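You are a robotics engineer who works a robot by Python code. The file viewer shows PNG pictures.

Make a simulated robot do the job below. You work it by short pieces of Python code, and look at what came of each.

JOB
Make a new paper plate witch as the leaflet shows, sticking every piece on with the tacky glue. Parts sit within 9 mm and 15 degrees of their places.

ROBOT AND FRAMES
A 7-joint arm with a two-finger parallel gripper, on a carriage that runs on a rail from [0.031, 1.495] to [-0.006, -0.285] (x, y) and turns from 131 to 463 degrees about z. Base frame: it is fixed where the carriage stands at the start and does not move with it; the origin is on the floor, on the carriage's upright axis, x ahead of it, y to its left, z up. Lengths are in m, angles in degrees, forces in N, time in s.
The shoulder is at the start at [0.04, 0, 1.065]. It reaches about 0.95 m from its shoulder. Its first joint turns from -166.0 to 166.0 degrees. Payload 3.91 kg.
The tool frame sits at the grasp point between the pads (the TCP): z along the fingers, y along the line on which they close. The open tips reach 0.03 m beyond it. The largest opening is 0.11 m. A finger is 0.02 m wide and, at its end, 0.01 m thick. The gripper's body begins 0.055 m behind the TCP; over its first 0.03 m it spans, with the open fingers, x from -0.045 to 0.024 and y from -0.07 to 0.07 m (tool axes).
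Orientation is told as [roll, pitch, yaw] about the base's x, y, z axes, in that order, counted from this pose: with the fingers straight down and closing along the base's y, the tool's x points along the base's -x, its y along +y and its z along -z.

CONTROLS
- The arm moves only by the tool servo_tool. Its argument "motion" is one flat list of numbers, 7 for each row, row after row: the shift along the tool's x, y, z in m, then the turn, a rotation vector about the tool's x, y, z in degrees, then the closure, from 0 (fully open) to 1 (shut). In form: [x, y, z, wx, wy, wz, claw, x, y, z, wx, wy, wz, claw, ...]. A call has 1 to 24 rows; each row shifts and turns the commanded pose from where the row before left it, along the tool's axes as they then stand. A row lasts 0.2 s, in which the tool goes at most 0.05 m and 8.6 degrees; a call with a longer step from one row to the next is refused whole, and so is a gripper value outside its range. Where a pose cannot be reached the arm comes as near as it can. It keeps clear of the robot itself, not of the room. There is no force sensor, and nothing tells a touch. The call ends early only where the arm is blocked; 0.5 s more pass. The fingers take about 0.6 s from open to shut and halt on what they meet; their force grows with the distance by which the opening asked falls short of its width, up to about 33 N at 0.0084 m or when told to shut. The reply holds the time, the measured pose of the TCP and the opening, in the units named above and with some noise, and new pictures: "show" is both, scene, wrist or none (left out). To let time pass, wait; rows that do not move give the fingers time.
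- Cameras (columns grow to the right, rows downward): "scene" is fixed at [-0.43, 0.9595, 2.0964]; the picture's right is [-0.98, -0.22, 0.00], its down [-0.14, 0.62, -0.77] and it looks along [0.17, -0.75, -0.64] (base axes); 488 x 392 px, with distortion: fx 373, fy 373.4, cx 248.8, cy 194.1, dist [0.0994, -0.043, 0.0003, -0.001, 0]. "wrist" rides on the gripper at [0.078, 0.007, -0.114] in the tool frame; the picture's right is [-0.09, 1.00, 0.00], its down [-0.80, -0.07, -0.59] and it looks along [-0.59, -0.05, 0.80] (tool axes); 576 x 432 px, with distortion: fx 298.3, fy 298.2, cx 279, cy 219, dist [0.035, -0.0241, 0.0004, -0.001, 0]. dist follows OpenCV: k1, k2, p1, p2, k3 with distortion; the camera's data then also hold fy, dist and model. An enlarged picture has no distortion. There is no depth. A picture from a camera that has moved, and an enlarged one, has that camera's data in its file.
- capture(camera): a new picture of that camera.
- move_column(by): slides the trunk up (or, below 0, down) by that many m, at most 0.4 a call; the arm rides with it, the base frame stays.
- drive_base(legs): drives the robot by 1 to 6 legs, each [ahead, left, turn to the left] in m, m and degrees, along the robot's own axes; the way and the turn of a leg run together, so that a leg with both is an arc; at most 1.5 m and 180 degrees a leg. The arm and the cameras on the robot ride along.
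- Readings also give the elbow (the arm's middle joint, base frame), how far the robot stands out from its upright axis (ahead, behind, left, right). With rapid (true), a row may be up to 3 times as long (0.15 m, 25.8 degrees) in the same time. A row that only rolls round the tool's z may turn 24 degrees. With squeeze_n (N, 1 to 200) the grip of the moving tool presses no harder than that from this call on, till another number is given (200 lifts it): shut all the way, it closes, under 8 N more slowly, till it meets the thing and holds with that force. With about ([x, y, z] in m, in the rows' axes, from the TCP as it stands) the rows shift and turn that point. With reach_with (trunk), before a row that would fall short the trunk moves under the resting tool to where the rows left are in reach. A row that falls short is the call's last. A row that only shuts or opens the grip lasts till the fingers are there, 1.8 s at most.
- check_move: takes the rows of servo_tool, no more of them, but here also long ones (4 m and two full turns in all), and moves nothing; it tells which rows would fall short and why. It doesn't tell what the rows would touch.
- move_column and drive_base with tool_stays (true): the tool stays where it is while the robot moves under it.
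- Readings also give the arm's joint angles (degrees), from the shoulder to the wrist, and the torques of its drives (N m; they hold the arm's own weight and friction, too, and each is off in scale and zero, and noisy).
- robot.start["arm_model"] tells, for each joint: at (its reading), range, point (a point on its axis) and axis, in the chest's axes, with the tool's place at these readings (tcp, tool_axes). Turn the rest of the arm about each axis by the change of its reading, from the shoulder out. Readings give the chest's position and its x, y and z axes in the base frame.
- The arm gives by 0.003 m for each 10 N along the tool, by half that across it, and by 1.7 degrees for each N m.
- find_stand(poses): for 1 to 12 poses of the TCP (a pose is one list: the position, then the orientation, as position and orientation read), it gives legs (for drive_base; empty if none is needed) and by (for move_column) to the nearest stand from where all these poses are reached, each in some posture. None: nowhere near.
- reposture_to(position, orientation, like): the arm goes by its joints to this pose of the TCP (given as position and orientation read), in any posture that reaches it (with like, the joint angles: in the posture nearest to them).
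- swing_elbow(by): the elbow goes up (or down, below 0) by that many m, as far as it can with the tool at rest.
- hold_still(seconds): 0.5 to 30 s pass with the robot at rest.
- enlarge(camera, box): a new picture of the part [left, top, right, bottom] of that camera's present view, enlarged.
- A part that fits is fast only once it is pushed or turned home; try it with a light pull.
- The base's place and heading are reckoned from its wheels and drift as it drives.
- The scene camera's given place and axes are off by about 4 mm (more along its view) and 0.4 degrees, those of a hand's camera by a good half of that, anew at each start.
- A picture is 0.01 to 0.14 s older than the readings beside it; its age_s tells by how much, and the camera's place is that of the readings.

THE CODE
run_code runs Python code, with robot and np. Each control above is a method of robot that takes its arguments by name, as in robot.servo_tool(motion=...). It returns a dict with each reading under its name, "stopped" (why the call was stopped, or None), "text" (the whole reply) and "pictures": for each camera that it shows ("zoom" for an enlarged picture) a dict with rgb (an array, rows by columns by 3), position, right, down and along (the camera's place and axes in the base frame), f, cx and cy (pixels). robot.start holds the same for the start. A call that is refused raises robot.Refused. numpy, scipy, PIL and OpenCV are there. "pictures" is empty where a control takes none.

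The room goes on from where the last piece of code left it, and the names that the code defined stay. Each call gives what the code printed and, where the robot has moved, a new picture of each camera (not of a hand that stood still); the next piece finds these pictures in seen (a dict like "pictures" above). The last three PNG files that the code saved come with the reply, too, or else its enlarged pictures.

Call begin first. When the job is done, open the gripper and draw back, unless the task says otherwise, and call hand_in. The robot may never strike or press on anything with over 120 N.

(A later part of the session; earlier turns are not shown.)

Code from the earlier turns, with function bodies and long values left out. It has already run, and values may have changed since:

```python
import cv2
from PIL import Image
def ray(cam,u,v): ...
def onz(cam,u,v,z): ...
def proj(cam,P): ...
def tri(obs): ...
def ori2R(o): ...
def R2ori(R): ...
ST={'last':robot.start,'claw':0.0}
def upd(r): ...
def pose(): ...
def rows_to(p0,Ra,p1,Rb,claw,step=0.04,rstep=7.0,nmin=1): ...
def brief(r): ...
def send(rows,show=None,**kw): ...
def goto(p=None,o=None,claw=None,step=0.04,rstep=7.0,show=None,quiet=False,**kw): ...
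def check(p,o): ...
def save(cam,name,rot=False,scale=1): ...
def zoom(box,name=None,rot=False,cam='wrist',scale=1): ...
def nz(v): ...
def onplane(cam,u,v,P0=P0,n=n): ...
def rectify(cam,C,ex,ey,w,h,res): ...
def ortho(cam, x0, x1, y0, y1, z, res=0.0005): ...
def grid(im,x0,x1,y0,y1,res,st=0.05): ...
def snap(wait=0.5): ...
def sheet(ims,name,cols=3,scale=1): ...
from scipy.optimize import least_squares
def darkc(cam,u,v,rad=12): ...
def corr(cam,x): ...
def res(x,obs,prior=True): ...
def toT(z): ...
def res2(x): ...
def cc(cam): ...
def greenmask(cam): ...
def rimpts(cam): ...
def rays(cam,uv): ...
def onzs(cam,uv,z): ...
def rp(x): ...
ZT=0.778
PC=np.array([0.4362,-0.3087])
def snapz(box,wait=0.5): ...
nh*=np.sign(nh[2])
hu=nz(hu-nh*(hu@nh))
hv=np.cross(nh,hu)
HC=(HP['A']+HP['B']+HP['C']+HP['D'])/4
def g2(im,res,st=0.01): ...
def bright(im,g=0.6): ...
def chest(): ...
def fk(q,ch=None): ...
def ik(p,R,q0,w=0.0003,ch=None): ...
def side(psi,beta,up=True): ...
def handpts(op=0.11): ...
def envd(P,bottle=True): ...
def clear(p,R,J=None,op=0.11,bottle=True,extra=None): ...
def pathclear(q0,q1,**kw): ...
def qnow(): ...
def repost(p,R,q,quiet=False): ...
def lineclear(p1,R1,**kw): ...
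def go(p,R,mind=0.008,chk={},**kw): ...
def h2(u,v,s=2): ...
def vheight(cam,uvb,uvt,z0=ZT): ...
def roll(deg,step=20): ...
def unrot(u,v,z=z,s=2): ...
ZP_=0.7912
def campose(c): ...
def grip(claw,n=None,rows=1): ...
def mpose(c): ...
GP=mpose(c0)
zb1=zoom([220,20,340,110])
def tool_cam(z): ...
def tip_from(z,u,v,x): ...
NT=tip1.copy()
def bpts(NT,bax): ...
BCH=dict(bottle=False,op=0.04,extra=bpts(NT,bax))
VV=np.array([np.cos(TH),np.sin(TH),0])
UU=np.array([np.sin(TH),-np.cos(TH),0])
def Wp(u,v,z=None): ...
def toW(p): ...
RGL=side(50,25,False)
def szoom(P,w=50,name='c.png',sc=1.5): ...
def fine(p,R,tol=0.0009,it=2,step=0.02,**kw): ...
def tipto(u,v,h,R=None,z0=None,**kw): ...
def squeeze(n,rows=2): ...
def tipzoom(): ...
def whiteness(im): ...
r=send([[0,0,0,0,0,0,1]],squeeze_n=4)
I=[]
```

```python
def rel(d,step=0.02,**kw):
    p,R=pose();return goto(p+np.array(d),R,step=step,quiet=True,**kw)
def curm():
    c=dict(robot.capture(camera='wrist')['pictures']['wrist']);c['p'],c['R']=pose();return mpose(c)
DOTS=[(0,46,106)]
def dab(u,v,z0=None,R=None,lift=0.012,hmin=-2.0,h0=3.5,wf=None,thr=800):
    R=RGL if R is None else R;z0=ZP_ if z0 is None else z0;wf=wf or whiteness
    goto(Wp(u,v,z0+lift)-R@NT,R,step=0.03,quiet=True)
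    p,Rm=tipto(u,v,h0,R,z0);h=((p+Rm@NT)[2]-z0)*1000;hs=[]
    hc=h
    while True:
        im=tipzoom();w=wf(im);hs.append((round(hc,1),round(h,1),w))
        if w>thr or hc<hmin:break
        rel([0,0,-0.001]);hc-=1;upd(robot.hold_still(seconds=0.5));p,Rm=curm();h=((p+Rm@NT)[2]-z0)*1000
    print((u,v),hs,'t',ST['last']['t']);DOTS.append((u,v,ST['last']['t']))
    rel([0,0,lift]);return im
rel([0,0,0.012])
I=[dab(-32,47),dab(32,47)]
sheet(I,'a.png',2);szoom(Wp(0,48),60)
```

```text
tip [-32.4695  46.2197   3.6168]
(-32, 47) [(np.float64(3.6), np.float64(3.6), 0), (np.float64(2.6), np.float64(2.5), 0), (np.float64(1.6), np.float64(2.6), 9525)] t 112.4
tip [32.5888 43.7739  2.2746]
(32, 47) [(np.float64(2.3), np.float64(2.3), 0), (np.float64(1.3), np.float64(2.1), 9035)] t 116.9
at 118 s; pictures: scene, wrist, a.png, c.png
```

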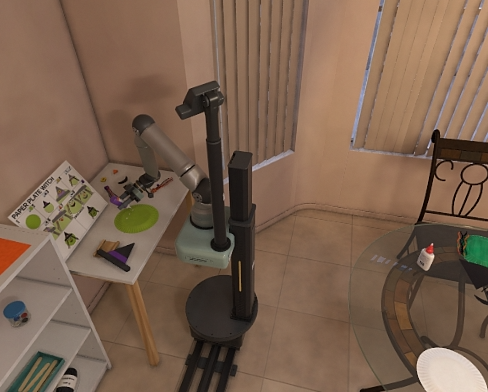

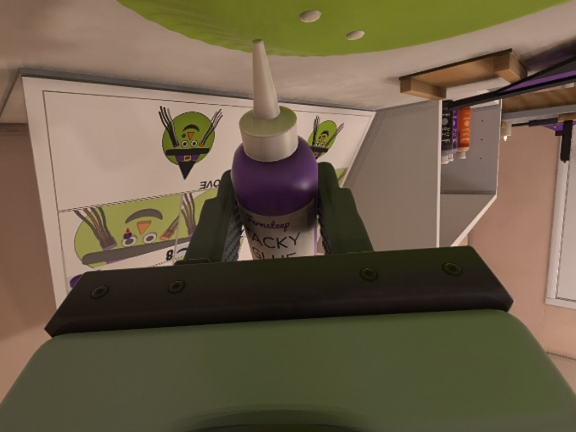

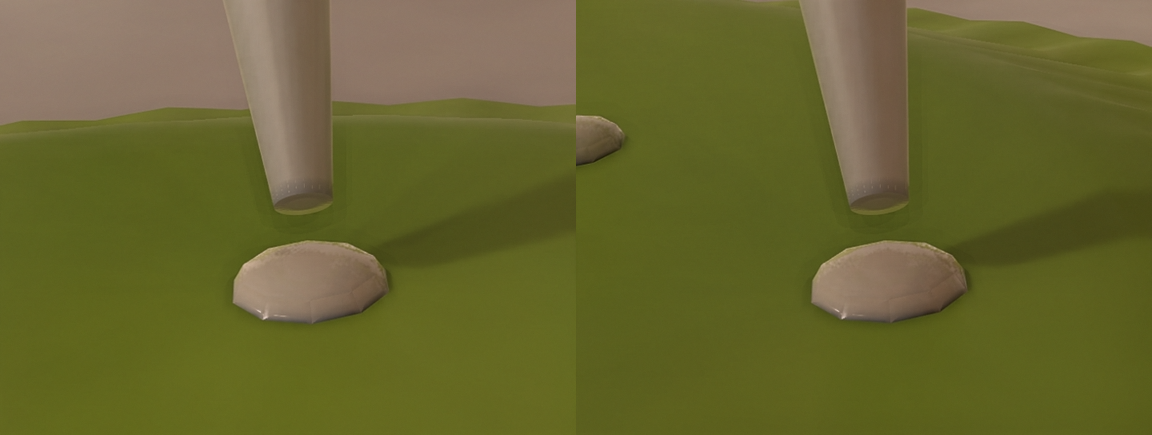

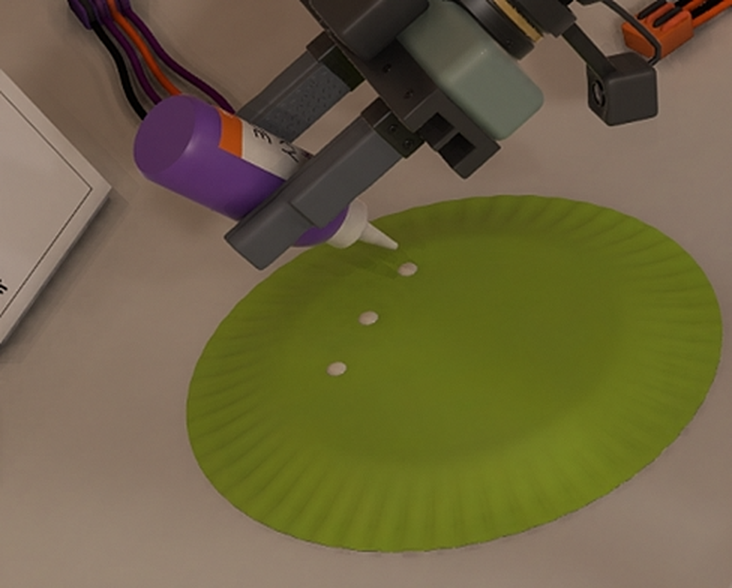

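```python
def put_bottle():
    p,R=pose()
    go([p[0],p[1],0.95],R,chk=BCH,quiet=True,step=0.045)
    roll(-180,22)
    go([0.66,-0.485,0.91],side(15,14),chk=BCH,quiet=True,step=0.045,rstep=8)
    go(GP[0]+[0,0,0.012],GP[1],chk=BCH,quiet=True,step=0.035,mind=0.005)
    p,R=fine(GP[0]+[0,0,0.003],GP[1],it=1)
    goto(GP[0]-[0,0,0.0003],GP[1],quiet=True)
    print('put',(curm()[0]-GP[0])*1000)
    grip(0.38)
put_bottle()
zb=zoom([220,20,340,110]);sheet([zb1,zb],'b.png',2)
```

```text
t 120.5 p [0.5028, -0.3169, 0.949] o [-0.4, 65.3, -131.0] open 0.0377 stopped None
[13.3, 35.3, -18.9, 126.1, -85.0, -73.1, -157.0]
put [ 0.0761  1.1427 -0.1938]
t 126.1 p [0.7496, -0.4597, 0.8356] o [0.1, 78.0, -164.8] open 0.0679 stopped None
at 126 s; pictures: scene, wrist, b.png
```

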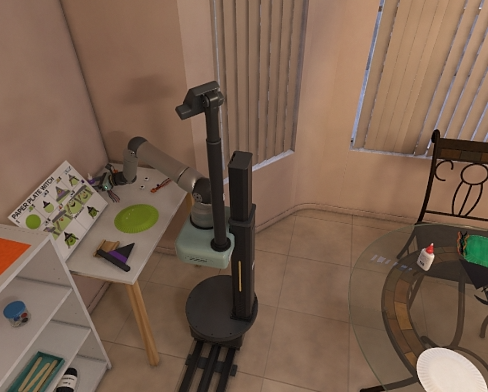

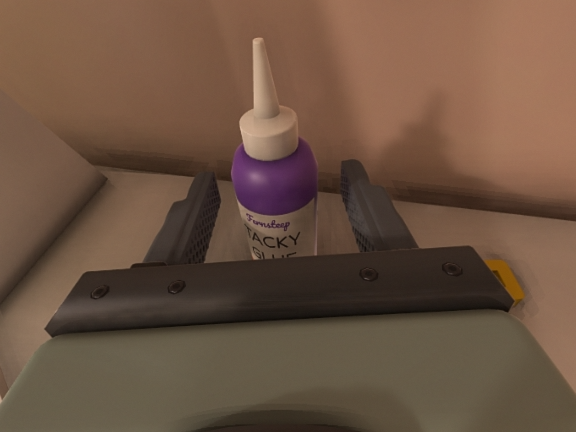

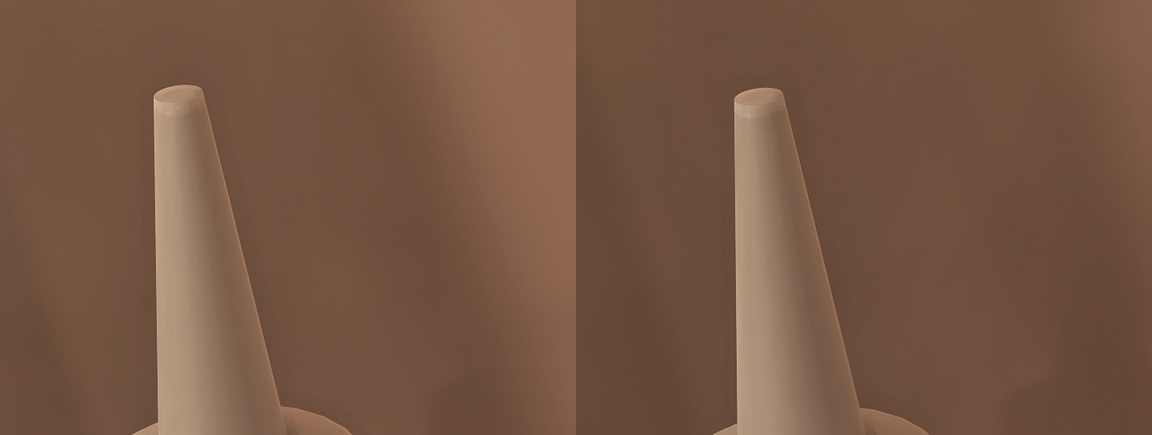

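```python
def leave_bottle():
    p,R=pose();goto(p-0.06*R[:,2]+[0,0,0.005],R,quiet=True,step=0.035)
    go([0.60,-0.48,0.96],side(15,20),quiet=True,step=0.048,chk=dict(op=0.07))
def to_down(p,R,q0=[0,25,0,110,0,50,-20.]):
    R=np.array(R) if np.ndim(R)==2 else ori2R(R)
    q,e=ik(np.array(p),R,np.array(q0,float));c=pathclear(qnow(),q)
    if min(c.values())<0.03 or e>0.001: raise Exception((q,e,c))
    return repost(p,R,q)
leave_bottle()
dth=np.radians(-0.4);hu2=np.cos(dth)*hu+np.sin(dth)*hv;hv2=np.cross(nh,hu2);HC2=HC-0.0007*hu
RH=np.stack([hu2,-hv2,-nh],1)
PH=HC2-0.073*hu2-0.0285*hv2+0.0275*nh
to_down([0.46,-0.15,0.96],RH)
go(PH+0.03*nh,RH,claw=0.58,chk=dict(op=0.05))
fine(PH+0.02*nh,RH,it=0)
def getz(box):
    return cc(dict(zoom(box)))
z=getz([130,0,430,255])
HATOUT=np.array([(-95,-28.5),(-92,-19),(-84,-15.5),(-55.5,-15.5),(-2,99),(2,99),(55.5,-15.5),(84,-15.5),(92,-19),(95,-28.5),(92,-38),(84,-41.5),(-84,-41.5),(-92,-38)])*1e-3
def draw(im,cam,P,col=(0,255,255),closed=True,s=1):
    uv=(proj(cam,P)+.5)*s-.5;cv2.polylines(im,[np.round(uv*16).astype(np.int32)],closed,col,1,cv2.LINE_AA,4)
def big(cam,s=2,g=0.7): return np.ascontiguousarray(cv2.resize(bright(cam['rgb'],g),None,fx=s,fy=s,interpolation=cv2.INTER_CUBIC))
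im=big(z);draw(im,z,HC2+HATOUT[:,:1]*hu2+HATOUT[:,1:]*hv2+0.003*nh*(HATOUT[:,1:]<0),s=2);Image.fromarray(im).save('a.png')
print(ST['last']['joint angles'],ST['last']['t'])
```

```text
t 132.1 p [0.4606, -0.1513, 0.9611] o [2.6, -6.9, -19.0] open 0.0679 stopped None
[-23.3, 18.3, -9.2, 122.1, 2.1, 32.6, 31.7]
t 133.5 p [0.4706, -0.0395, 0.855] o [2.4, -7.3, -18.7] open 0.049 stopped None
[-34.8, 36.9, -7.7, 114.8, 3.4, 21.9, 44.7] 134.2
at 134 s; pictures: scene, wrist, a.png
```

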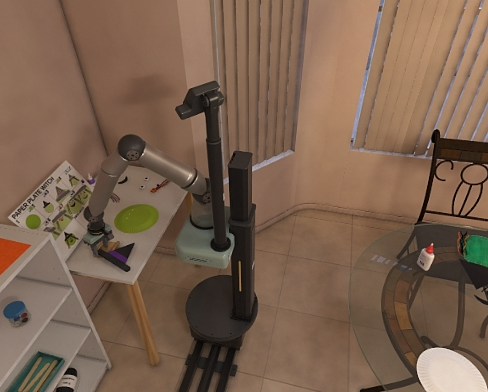

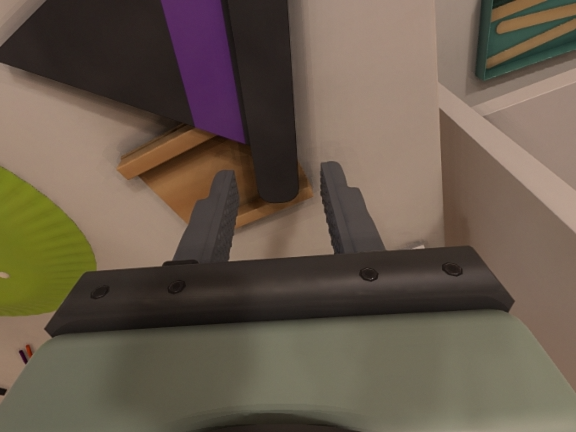

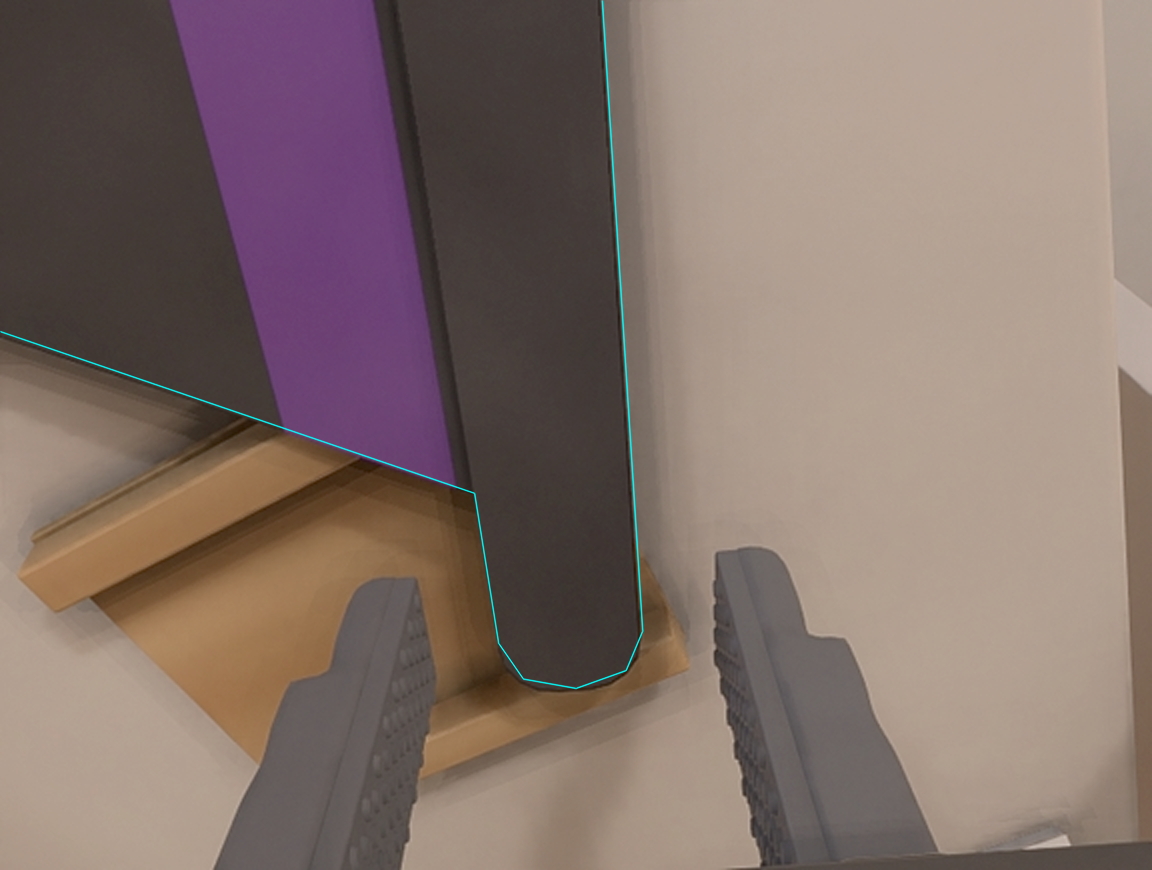

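```python
p,R=fine(PH,RH,it=1);print((p-PH)*1000)
grip(1.0,25)
pg,Rg_=curm();zh0=getz([0,0,400,255])
# hat frame in tool frame
HT=(Rg_.T@(HC2-pg),Rg_.T@np.stack([hu2,hv2,nh],1));print(HT)
rel([0,0,0.05],step=0.02)
zh1=getz([0,0,400,255])
def hatpts(o,A): return o+HATOUT[:,:1]*A[:,0]+HATOUT[:,1:]*A[:,1]+0.003*A[:,2]*(HATOUT[:,1:]<0)
ims=[]
for z in(zh0,zh1):
    im=big(z,1.5);draw(im,tool_cam(z),hatpts(*HT),s=1.5);ims.append(im)
sheet(ims,'a.png',2);szoom([0.42,-0.05,0.82],70);print(ST['last']['opening'])
```

```text
[-1.5512 -1.0529 -0.027 ]
t 137.3 p [0.4702, -0.0397, 0.8281] o [2.6, -7.0, -19.0] open 0.0255 stopped None
(array([ 0.0717, -0.0273,  0.0277]), array([[ 1.    , -0.0028,  0.0011],
       [-0.0028, -1.    ,  0.    ],
       [ 0.0011, -0.    , -1.    ]]))
0.0254
at 138 s; pictures: scene, wrist, a.png, c.png
```

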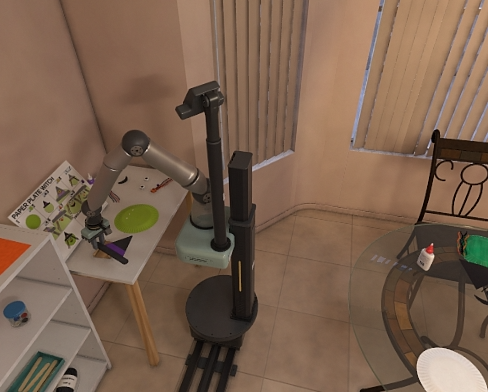

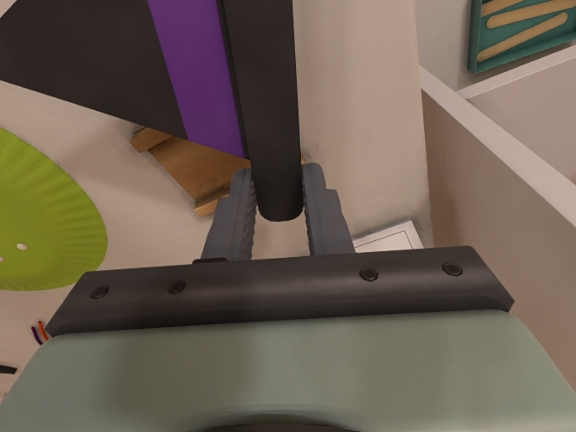

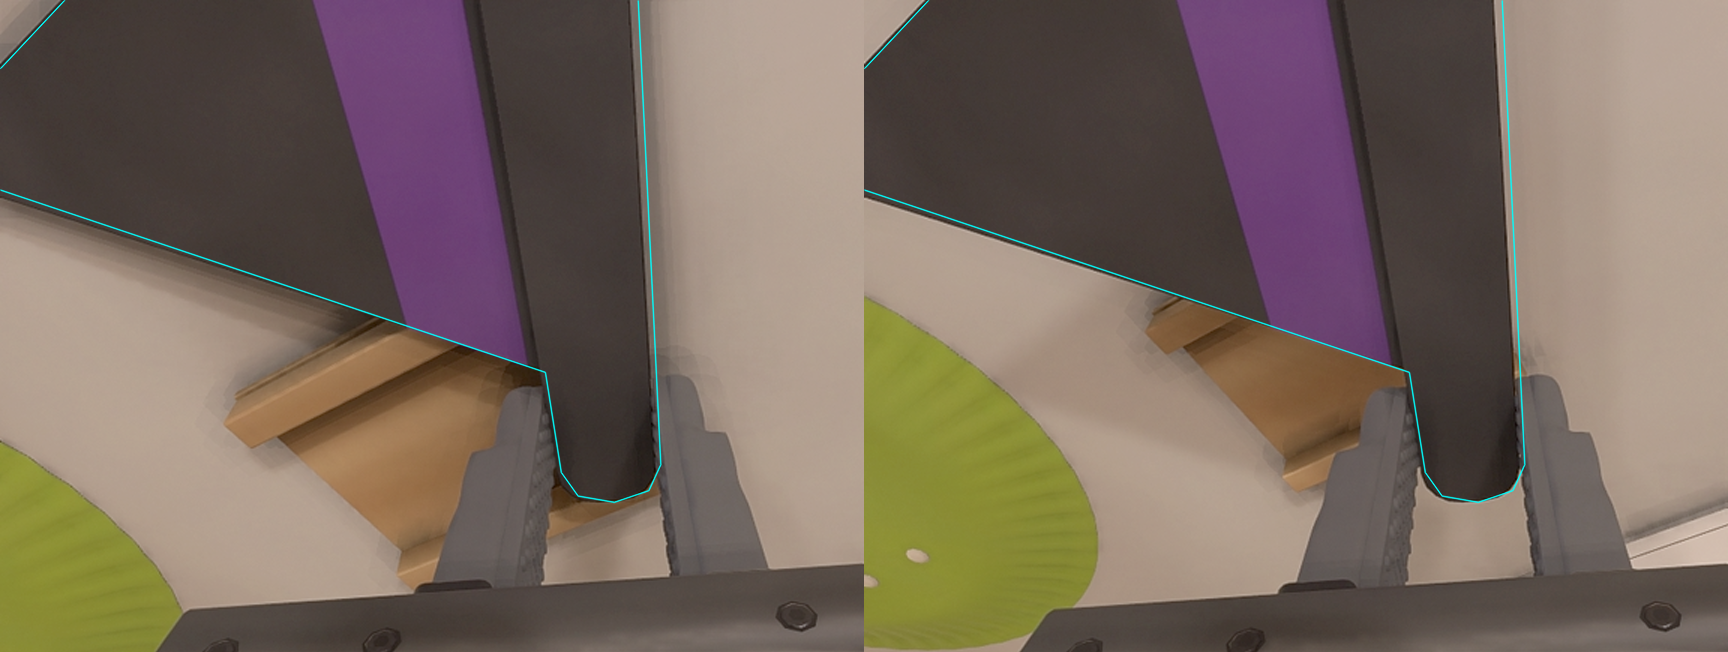

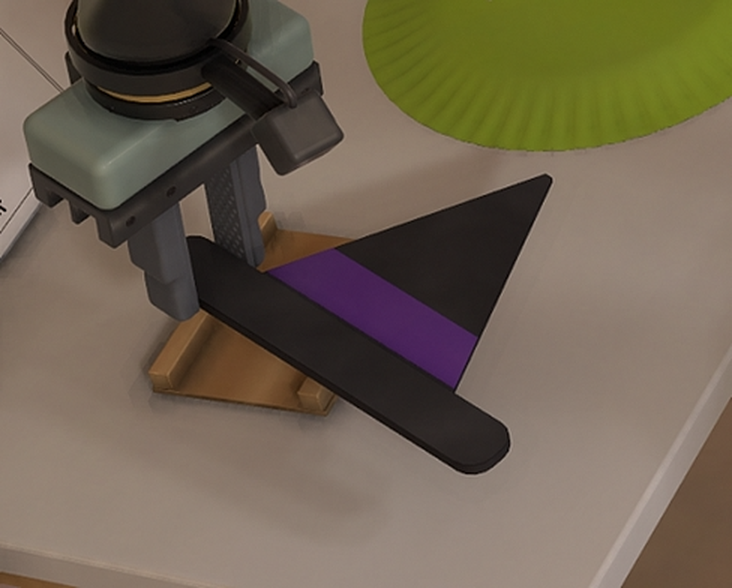

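```python
HT=(np.array([0.0715,-0.0286,0.0277]),np.diag([1.,-1,-1]))
AW=np.stack([UU,VV,[0,0,1.]],1)
RHp=AW@HT[1].T;HV_=77.2
PHp=Wp(0,HV_,ZP_+0.003)-RHp@HT[0];print(PHp,R2ori(RHp))
HCH=dict(op=0.03,extra=hatpts(*HT))
go(PHp+[0,0,0.05],RHp,chk=HCH,step=0.04,rstep=8)
p,R=fine(PHp+[0,0,0.008],RHp,it=1);print((p-PHp)*1000,R2ori(R))
c=cc(snap());im=big(c)
def circ(c,r,z,n=90): a=np.linspace(0,2*np.pi,n);return np.stack([c[0]+r*np.cos(a),c[1]+r*np.sin(a),0*a+z],1)
draw(im,c,circ(PC,0.1094,ZT+0.0005),s=2);draw(im,c,hatpts(Wp(0,HV_,ZP_+0.011),AW),(255,255,0),s=2);Image.fromarray(im).save('a.png')
szoom(Wp(0,60),70)
```

```text
[ 0.486  -0.2381  0.8219] [ 0.  0. 89.]
t 141.6 p [0.487, -0.2375, 0.8732] o [-0.3, 0.3, 88.8] open 0.0254 stopped None
[-0.2575  0.8537  7.2124] [-0.1157  0.1718 89.2344]
at 143 s; pictures: scene, wrist, a.png, c.png
```

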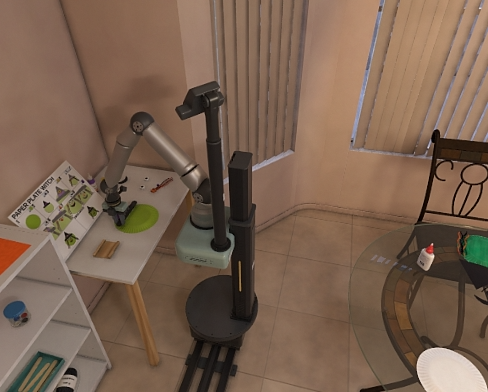

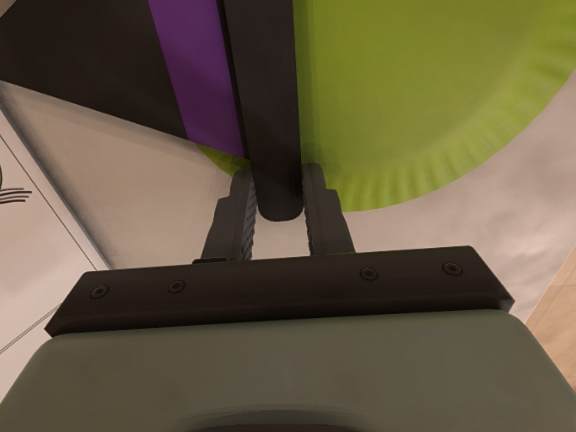

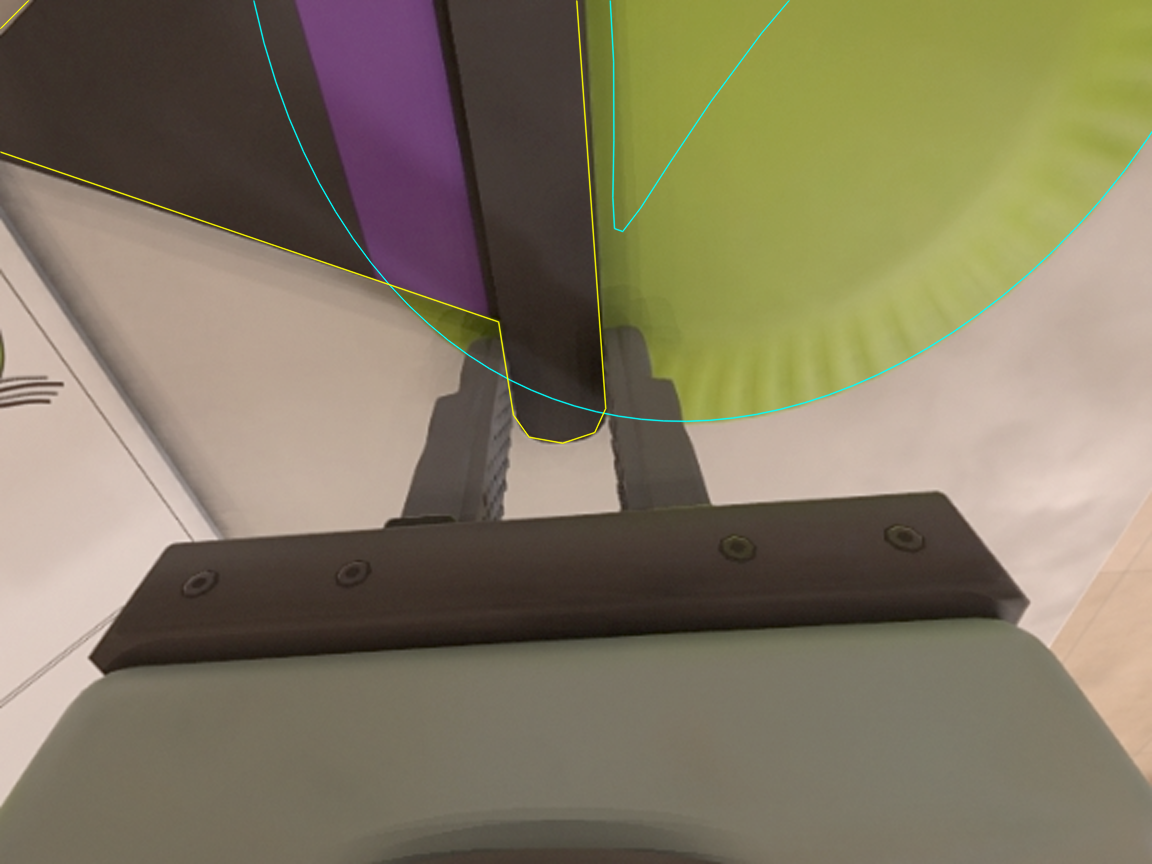

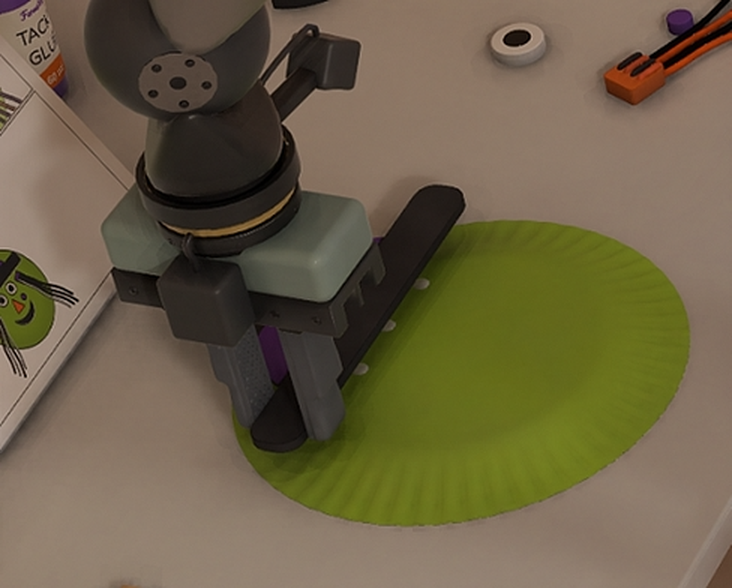

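```python
zs=dict(szoom(Wp(0,30),70,None))
pts=rimpts(zs);P=onzs(zs,pts,ZT+0.0005)
sr=least_squares(lambda x:np.linalg.norm(P[:,:2]-x[:2],axis=1)-x[2],[*PC,0.11],loss='cauchy',f_scale=0.0007);print(sr.x,len(P))
SOFF=np.r_[PC-sr.x[:2],0]
def sc(z): c=dict(z);c['position']=np.array(z['position'])+SOFF;return c
def wview(cam,z,w=0.24,h=0.24,res=0.00025,c=(0,0),g=0.7): return g2(bright(rectify(cam,Wp(c[0],c[1],z),UU,VV,w,h,res),g),res)
Image.fromarray(wview(sc(zs),ZP_,0.22,0.12,0.0002,(0,30))).save('a.png')
```

```text
[ 0.4364 -0.2897  0.1085] 157
at 143 s; pictures: a.png
```

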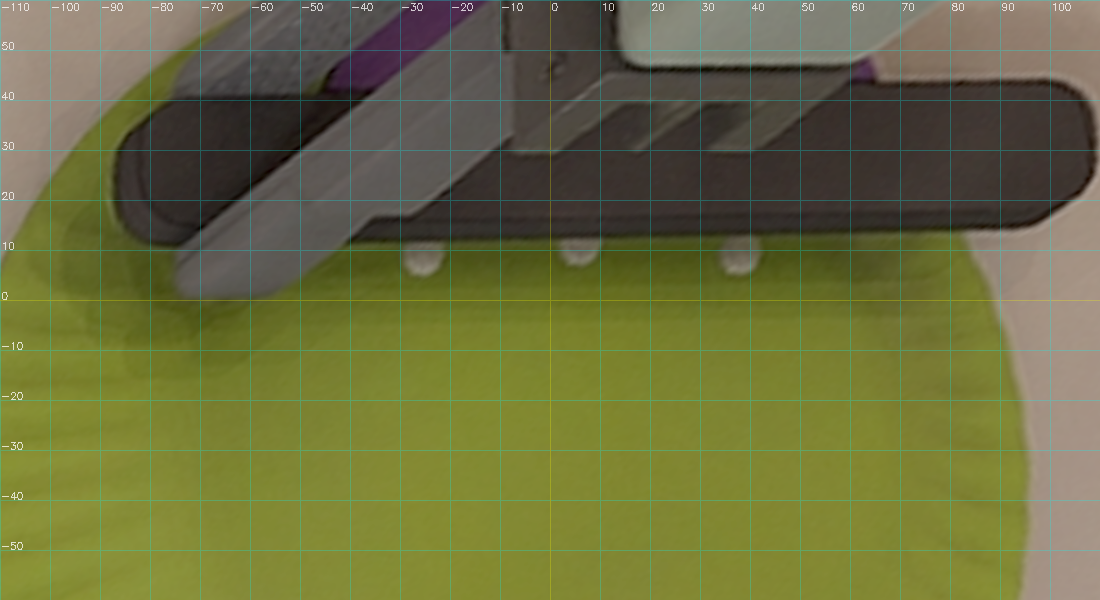

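```python
HV_=75.5;PHp=Wp(0,HV_,ZP_+0.003)-RHp@HT[0]
p,R=fine(PHp+[0,0,0.0025],RHp,it=0);print((p-PHp)*1000,R2ori(R))
def sview(c=(0,30),w=0.22,h=0.12,z=None,res=0.0002):
    zs=dict(szoom(Wp(c[0],c[1]),max(40,w*300),None));return wview(sc(zs),ZP_ if z is None else z,w,h,res,c)
I=[sview()];zA=getz([0,0,400,255])
rel([0,0,-0.0025]);upd(robot.hold_still(seconds=0.5));print((curm()[0]-PHp)*1000)
I.append(sview());zB=getz([0,0,400,255])
sheet(I,'a.png',1)
ims=[]
for z in(zA,zB):
    im=big(z,1.5);draw(im,tool_cam(z),hatpts(*HT),s=1.5);ims.append(im)
sheet(ims,'b.png',2);print(ST['last']['joint torques'])
```

```text
[-0.3692  1.0665  2.3839] [ 0.0182 -0.3701 88.6823]
[0.235  1.218  0.3966]
[-0.68, -15.05, 3.57, -3.47, -0.08, 0.18, -0.03]
at 145 s; pictures: scene, wrist, a.png, b.png
```

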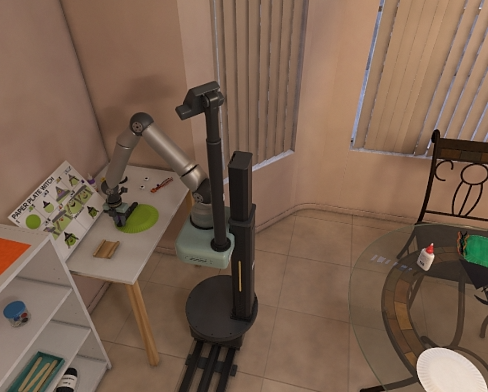

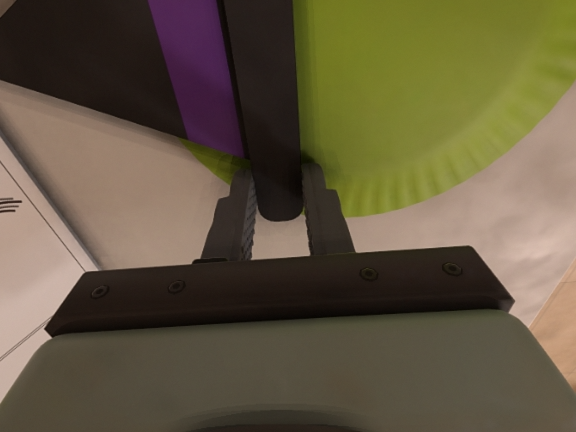

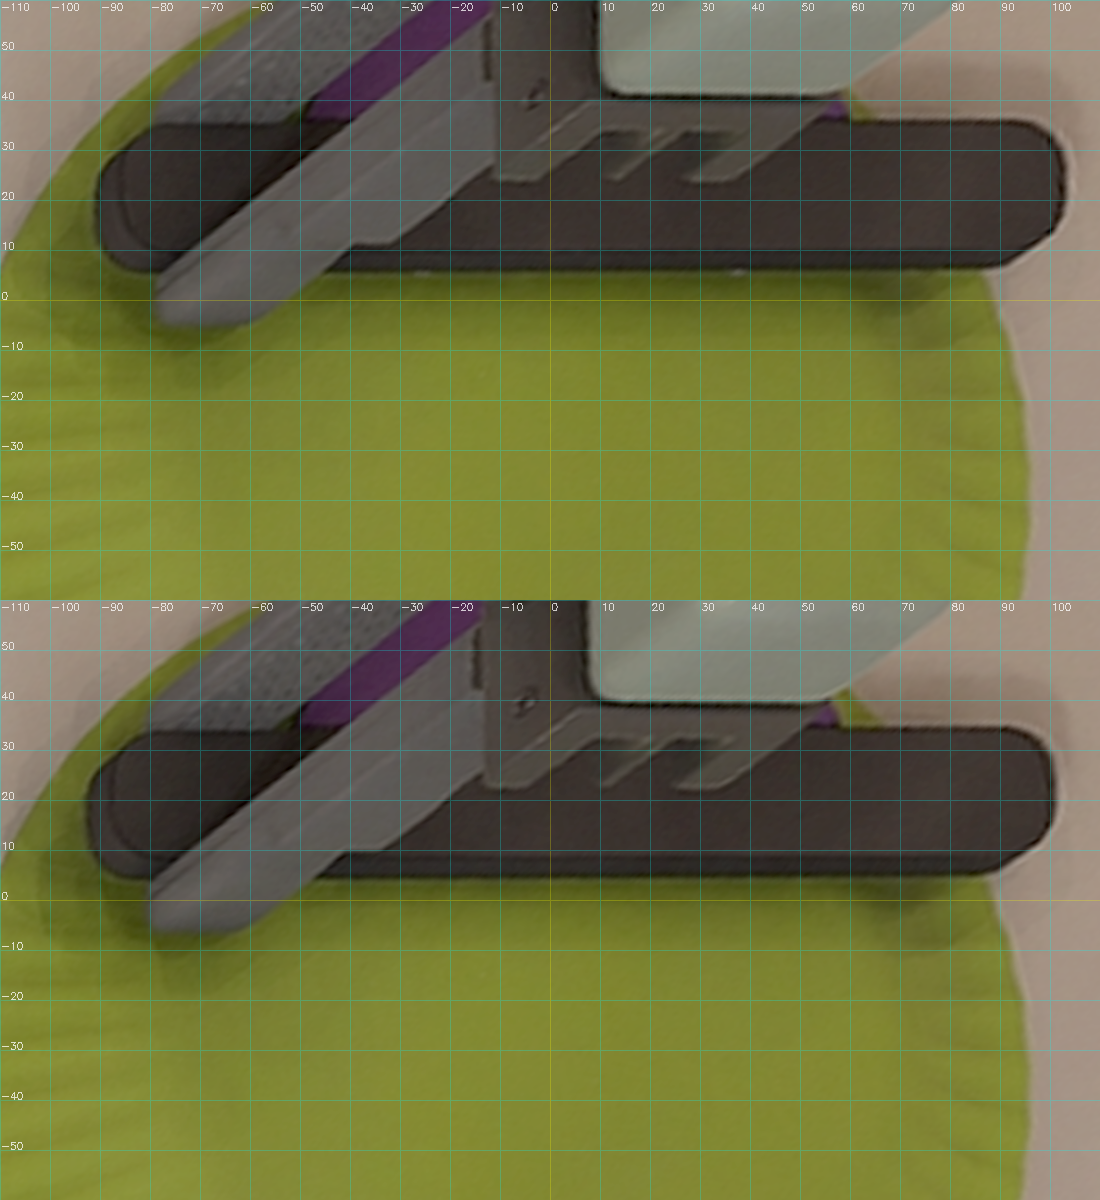

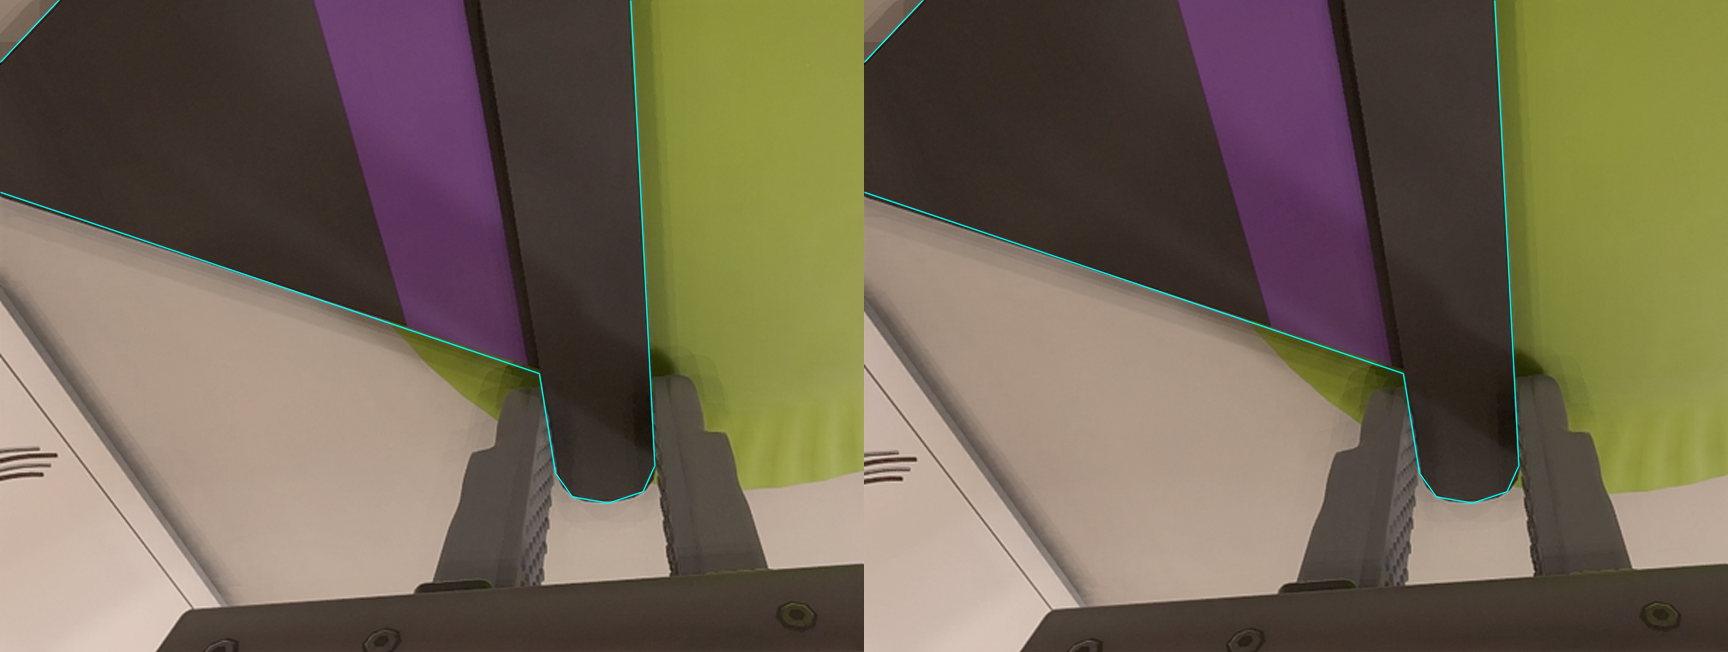

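```python
def edgepos(im):
    g=im.astype(float)[...,1]
    out=[]
    for u0 in(405,655,855):
        col=g[200:320,u0:u0+40].mean(1);d=np.diff(col);d[95:]=0;d[:55]=0;k=np.argmax(np.convolve(d,np.ones(3),'same'));w=np.clip(d[k-4:k+5],0,None);out.append(round((300-(200+k-4+(w*np.arange(9)).sum()/w.sum()))*0.2,2))
    row=g[195:235,1000:1099].mean(0);d=np.diff(row);k=np.argmax(d);w=np.clip(d[k-4:k+5],0,None);out.append(round((1000+k-4+(w*np.arange(len(w))).sum()/w.sum()-550)*0.2,2))
    return out
def sraw(c=(0,30),w=0.22,h=0.12,z=None,res=0.0002):
    zs=dict(szoom(Wp(c[0],c[1]),max(40,w*300),None));return rectify(sc(zs),Wp(c[0],c[1],ZP_ if z is None else z),UU,VV,w,h,res)
print(edgepos(sraw()),ST['last']['joint torques'])
for i in range(3):
    rel([0,0,-0.0009]);r=upd(robot.hold_still(seconds=0.5));print((curm()[0]-PHp)*1000,edgepos(sraw()),r['joint torques'],r['t'])
z=getz([0,0,400,255]);im=big(z,1.5);draw(im,tool_cam(z),hatpts(*HT),s=1.5);Image.fromarray(im).save('b.png')
Image.fromarray(sview()).save('a.png')
```

```text
[np.float64(4.3), np.float64(4.55), np.float64(4.74), np.float64(100.78)] [-0.68, -15.05, 3.57, -3.47, -0.08, 0.18, -0.03]
[-2.0132  0.3911 -0.0495] [np.float64(3.13), np.float64(3.4), np.float64(3.61), np.float64(100.67)] [-0.32, -14.71, 3.45, -3.23, 0.06, 0.22, 0.0] 145.9
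[-2.0017  0.3752 -0.1136] [np.float64(3.08), np.float64(3.35), np.float64(3.55), np.float64(100.78)] [-0.35, -13.98, 3.44, -3.66, -0.05, 0.09, -0.06] 146.8
[-2.0005  0.4435 -0.1393] [np.float64(3.06), np.float64(3.34), np.float64(3.55), np.float64(100.8)] [-0.35, -13.27, 2.92, -2.56, -0.08, 0.1, 0.04] 147.6
at 148 s; pictures: scene, wrist, b.png, a.png
```

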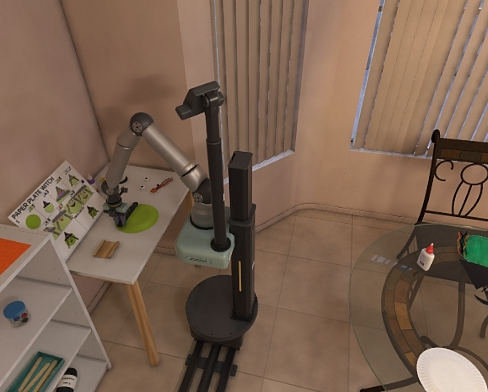

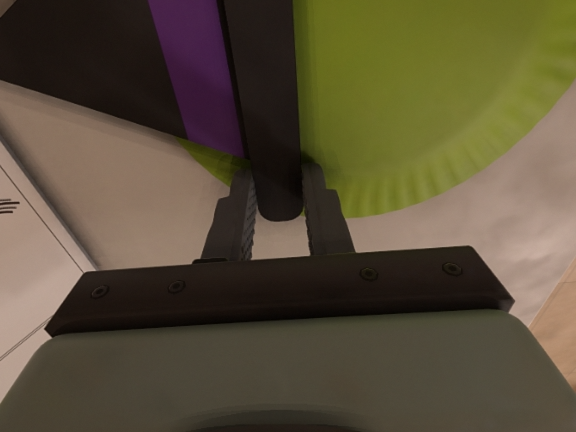

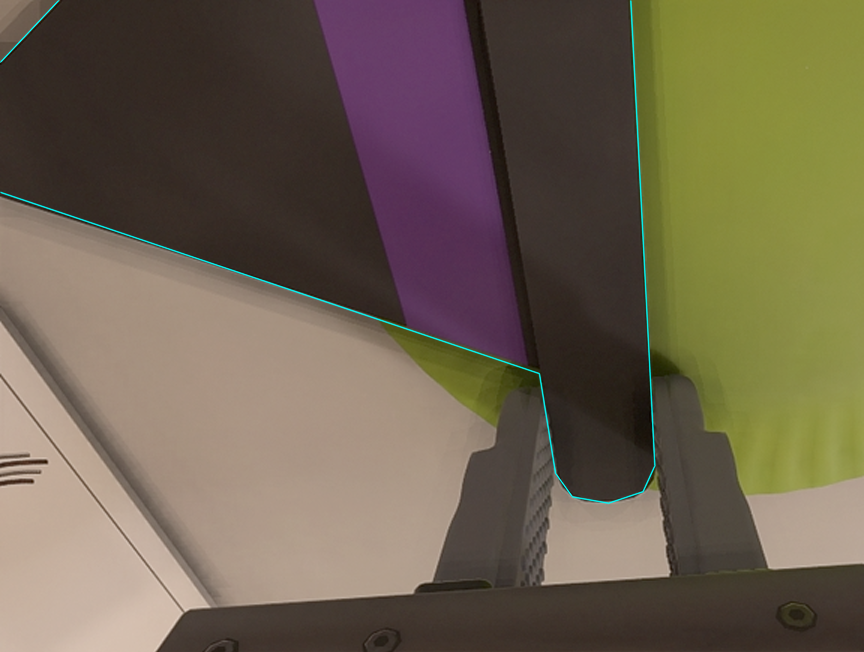

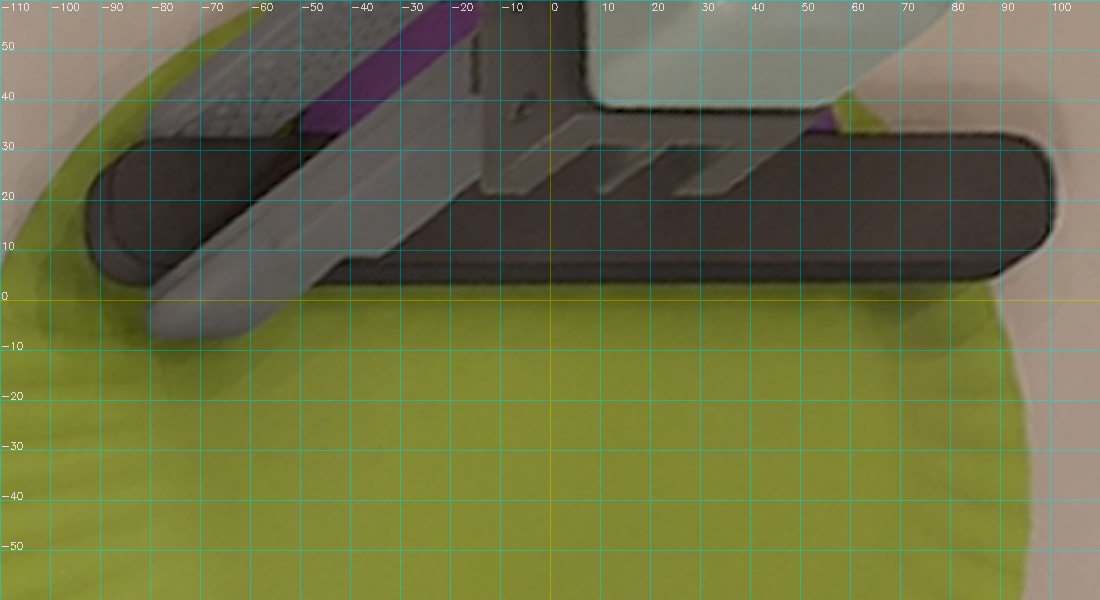

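```python
upd(robot.hold_still(seconds=10))
print(edgepos(sraw()))
grip(1-0.036/0.11)
print(edgepos(sraw()))
rel([0,0,0.03],step=0.015)
print(edgepos(sraw()))
Image.fromarray(sview((0,60),0.26,0.26,res=0.0003)).save('a.png')
```

```text
[np.float64(3.0), np.float64(3.23), np.float64(3.46), np.float64(100.79)]
t 158.2 p [0.4824, -0.2374, 0.8213] o [0.3, -0.2, 88.6] open 0.0364 stopped None
[np.float64(1.78), np.float64(1.74), np.float64(1.72), np.float64(99.19)]
[np.float64(1.78), np.float64(1.72), np.float64(1.72), np.float64(99.18)]
at 159 s; pictures: scene, wrist, a.png
```

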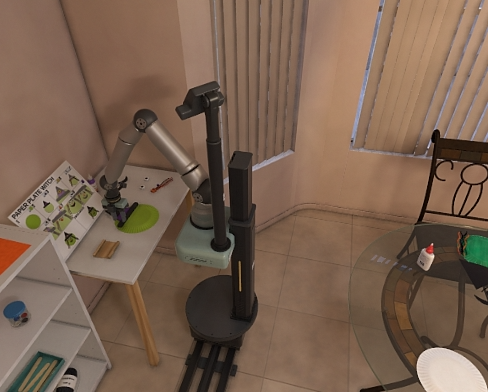

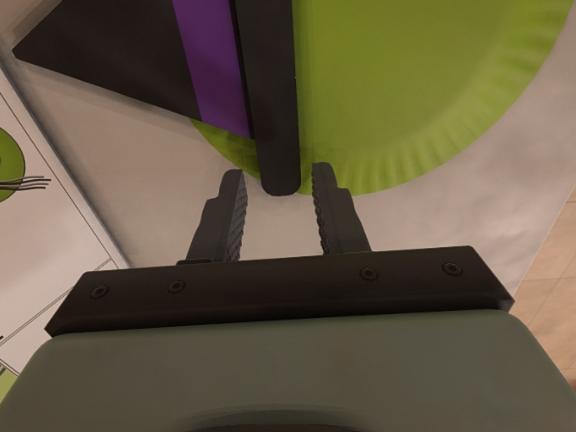

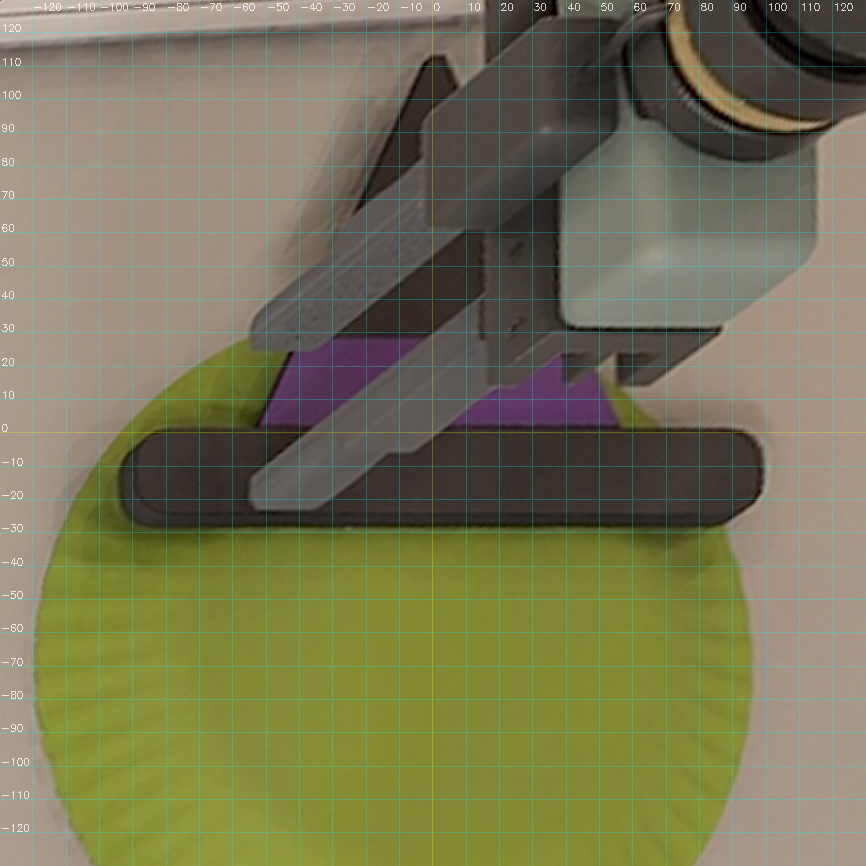

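```python
def press(u,v,ztop,R,hold=3.0,over=0.0028,hov=0.012):
    R=np.array(R) if np.ndim(R)==2 else ori2R(R)
    P=Wp(u,v,ztop+0.030)
    goto(P+[0,0,hov],R,claw=1.0,quiet=True,step=0.03,squeeze_n=20)
    p,_=fine(P+[0,0,0.003],R,it=1);tq0=np.array(ST['last']['joint torques'])
    rel([0,0,-(p[2]-P[2])-over],step=0.003)
    r=upd(robot.hold_still(seconds=hold));p2=curm()[0]
    print('press',(u,v),'tip z',round(p2[2]-0.03,4),'expected',round(ztop,4),'dtq',(np.array(r['joint torques'])-tq0)[[1,3]],'t',r['t'])
    rel([0,0,over+hov],step=0.01)
    return p2[2]-0.03
press(5,44,ZP_+0.0065,RHp,hold=4)
go([0.44,-0.31,0.97],[0,0,0],claw=0.3)
c,z=snapz([130,0,450,240])
Image.fromarray(wview(c,ZP_+0.004,0.26,0.30,0.0003,(0,30))).save('a.png')
save(z,'b.png',True,2)
```

```text
press (5, 44) tip z 0.7978 expected 0.7977 dtq [3.11 0.52] t 166.0
t 170.0 p [0.4406, -0.312, 0.9709] o [0.1, -0.1, -0.4] open 0.0765 stopped None
at 170 s; pictures: scene, wrist, a.png, b.png
```

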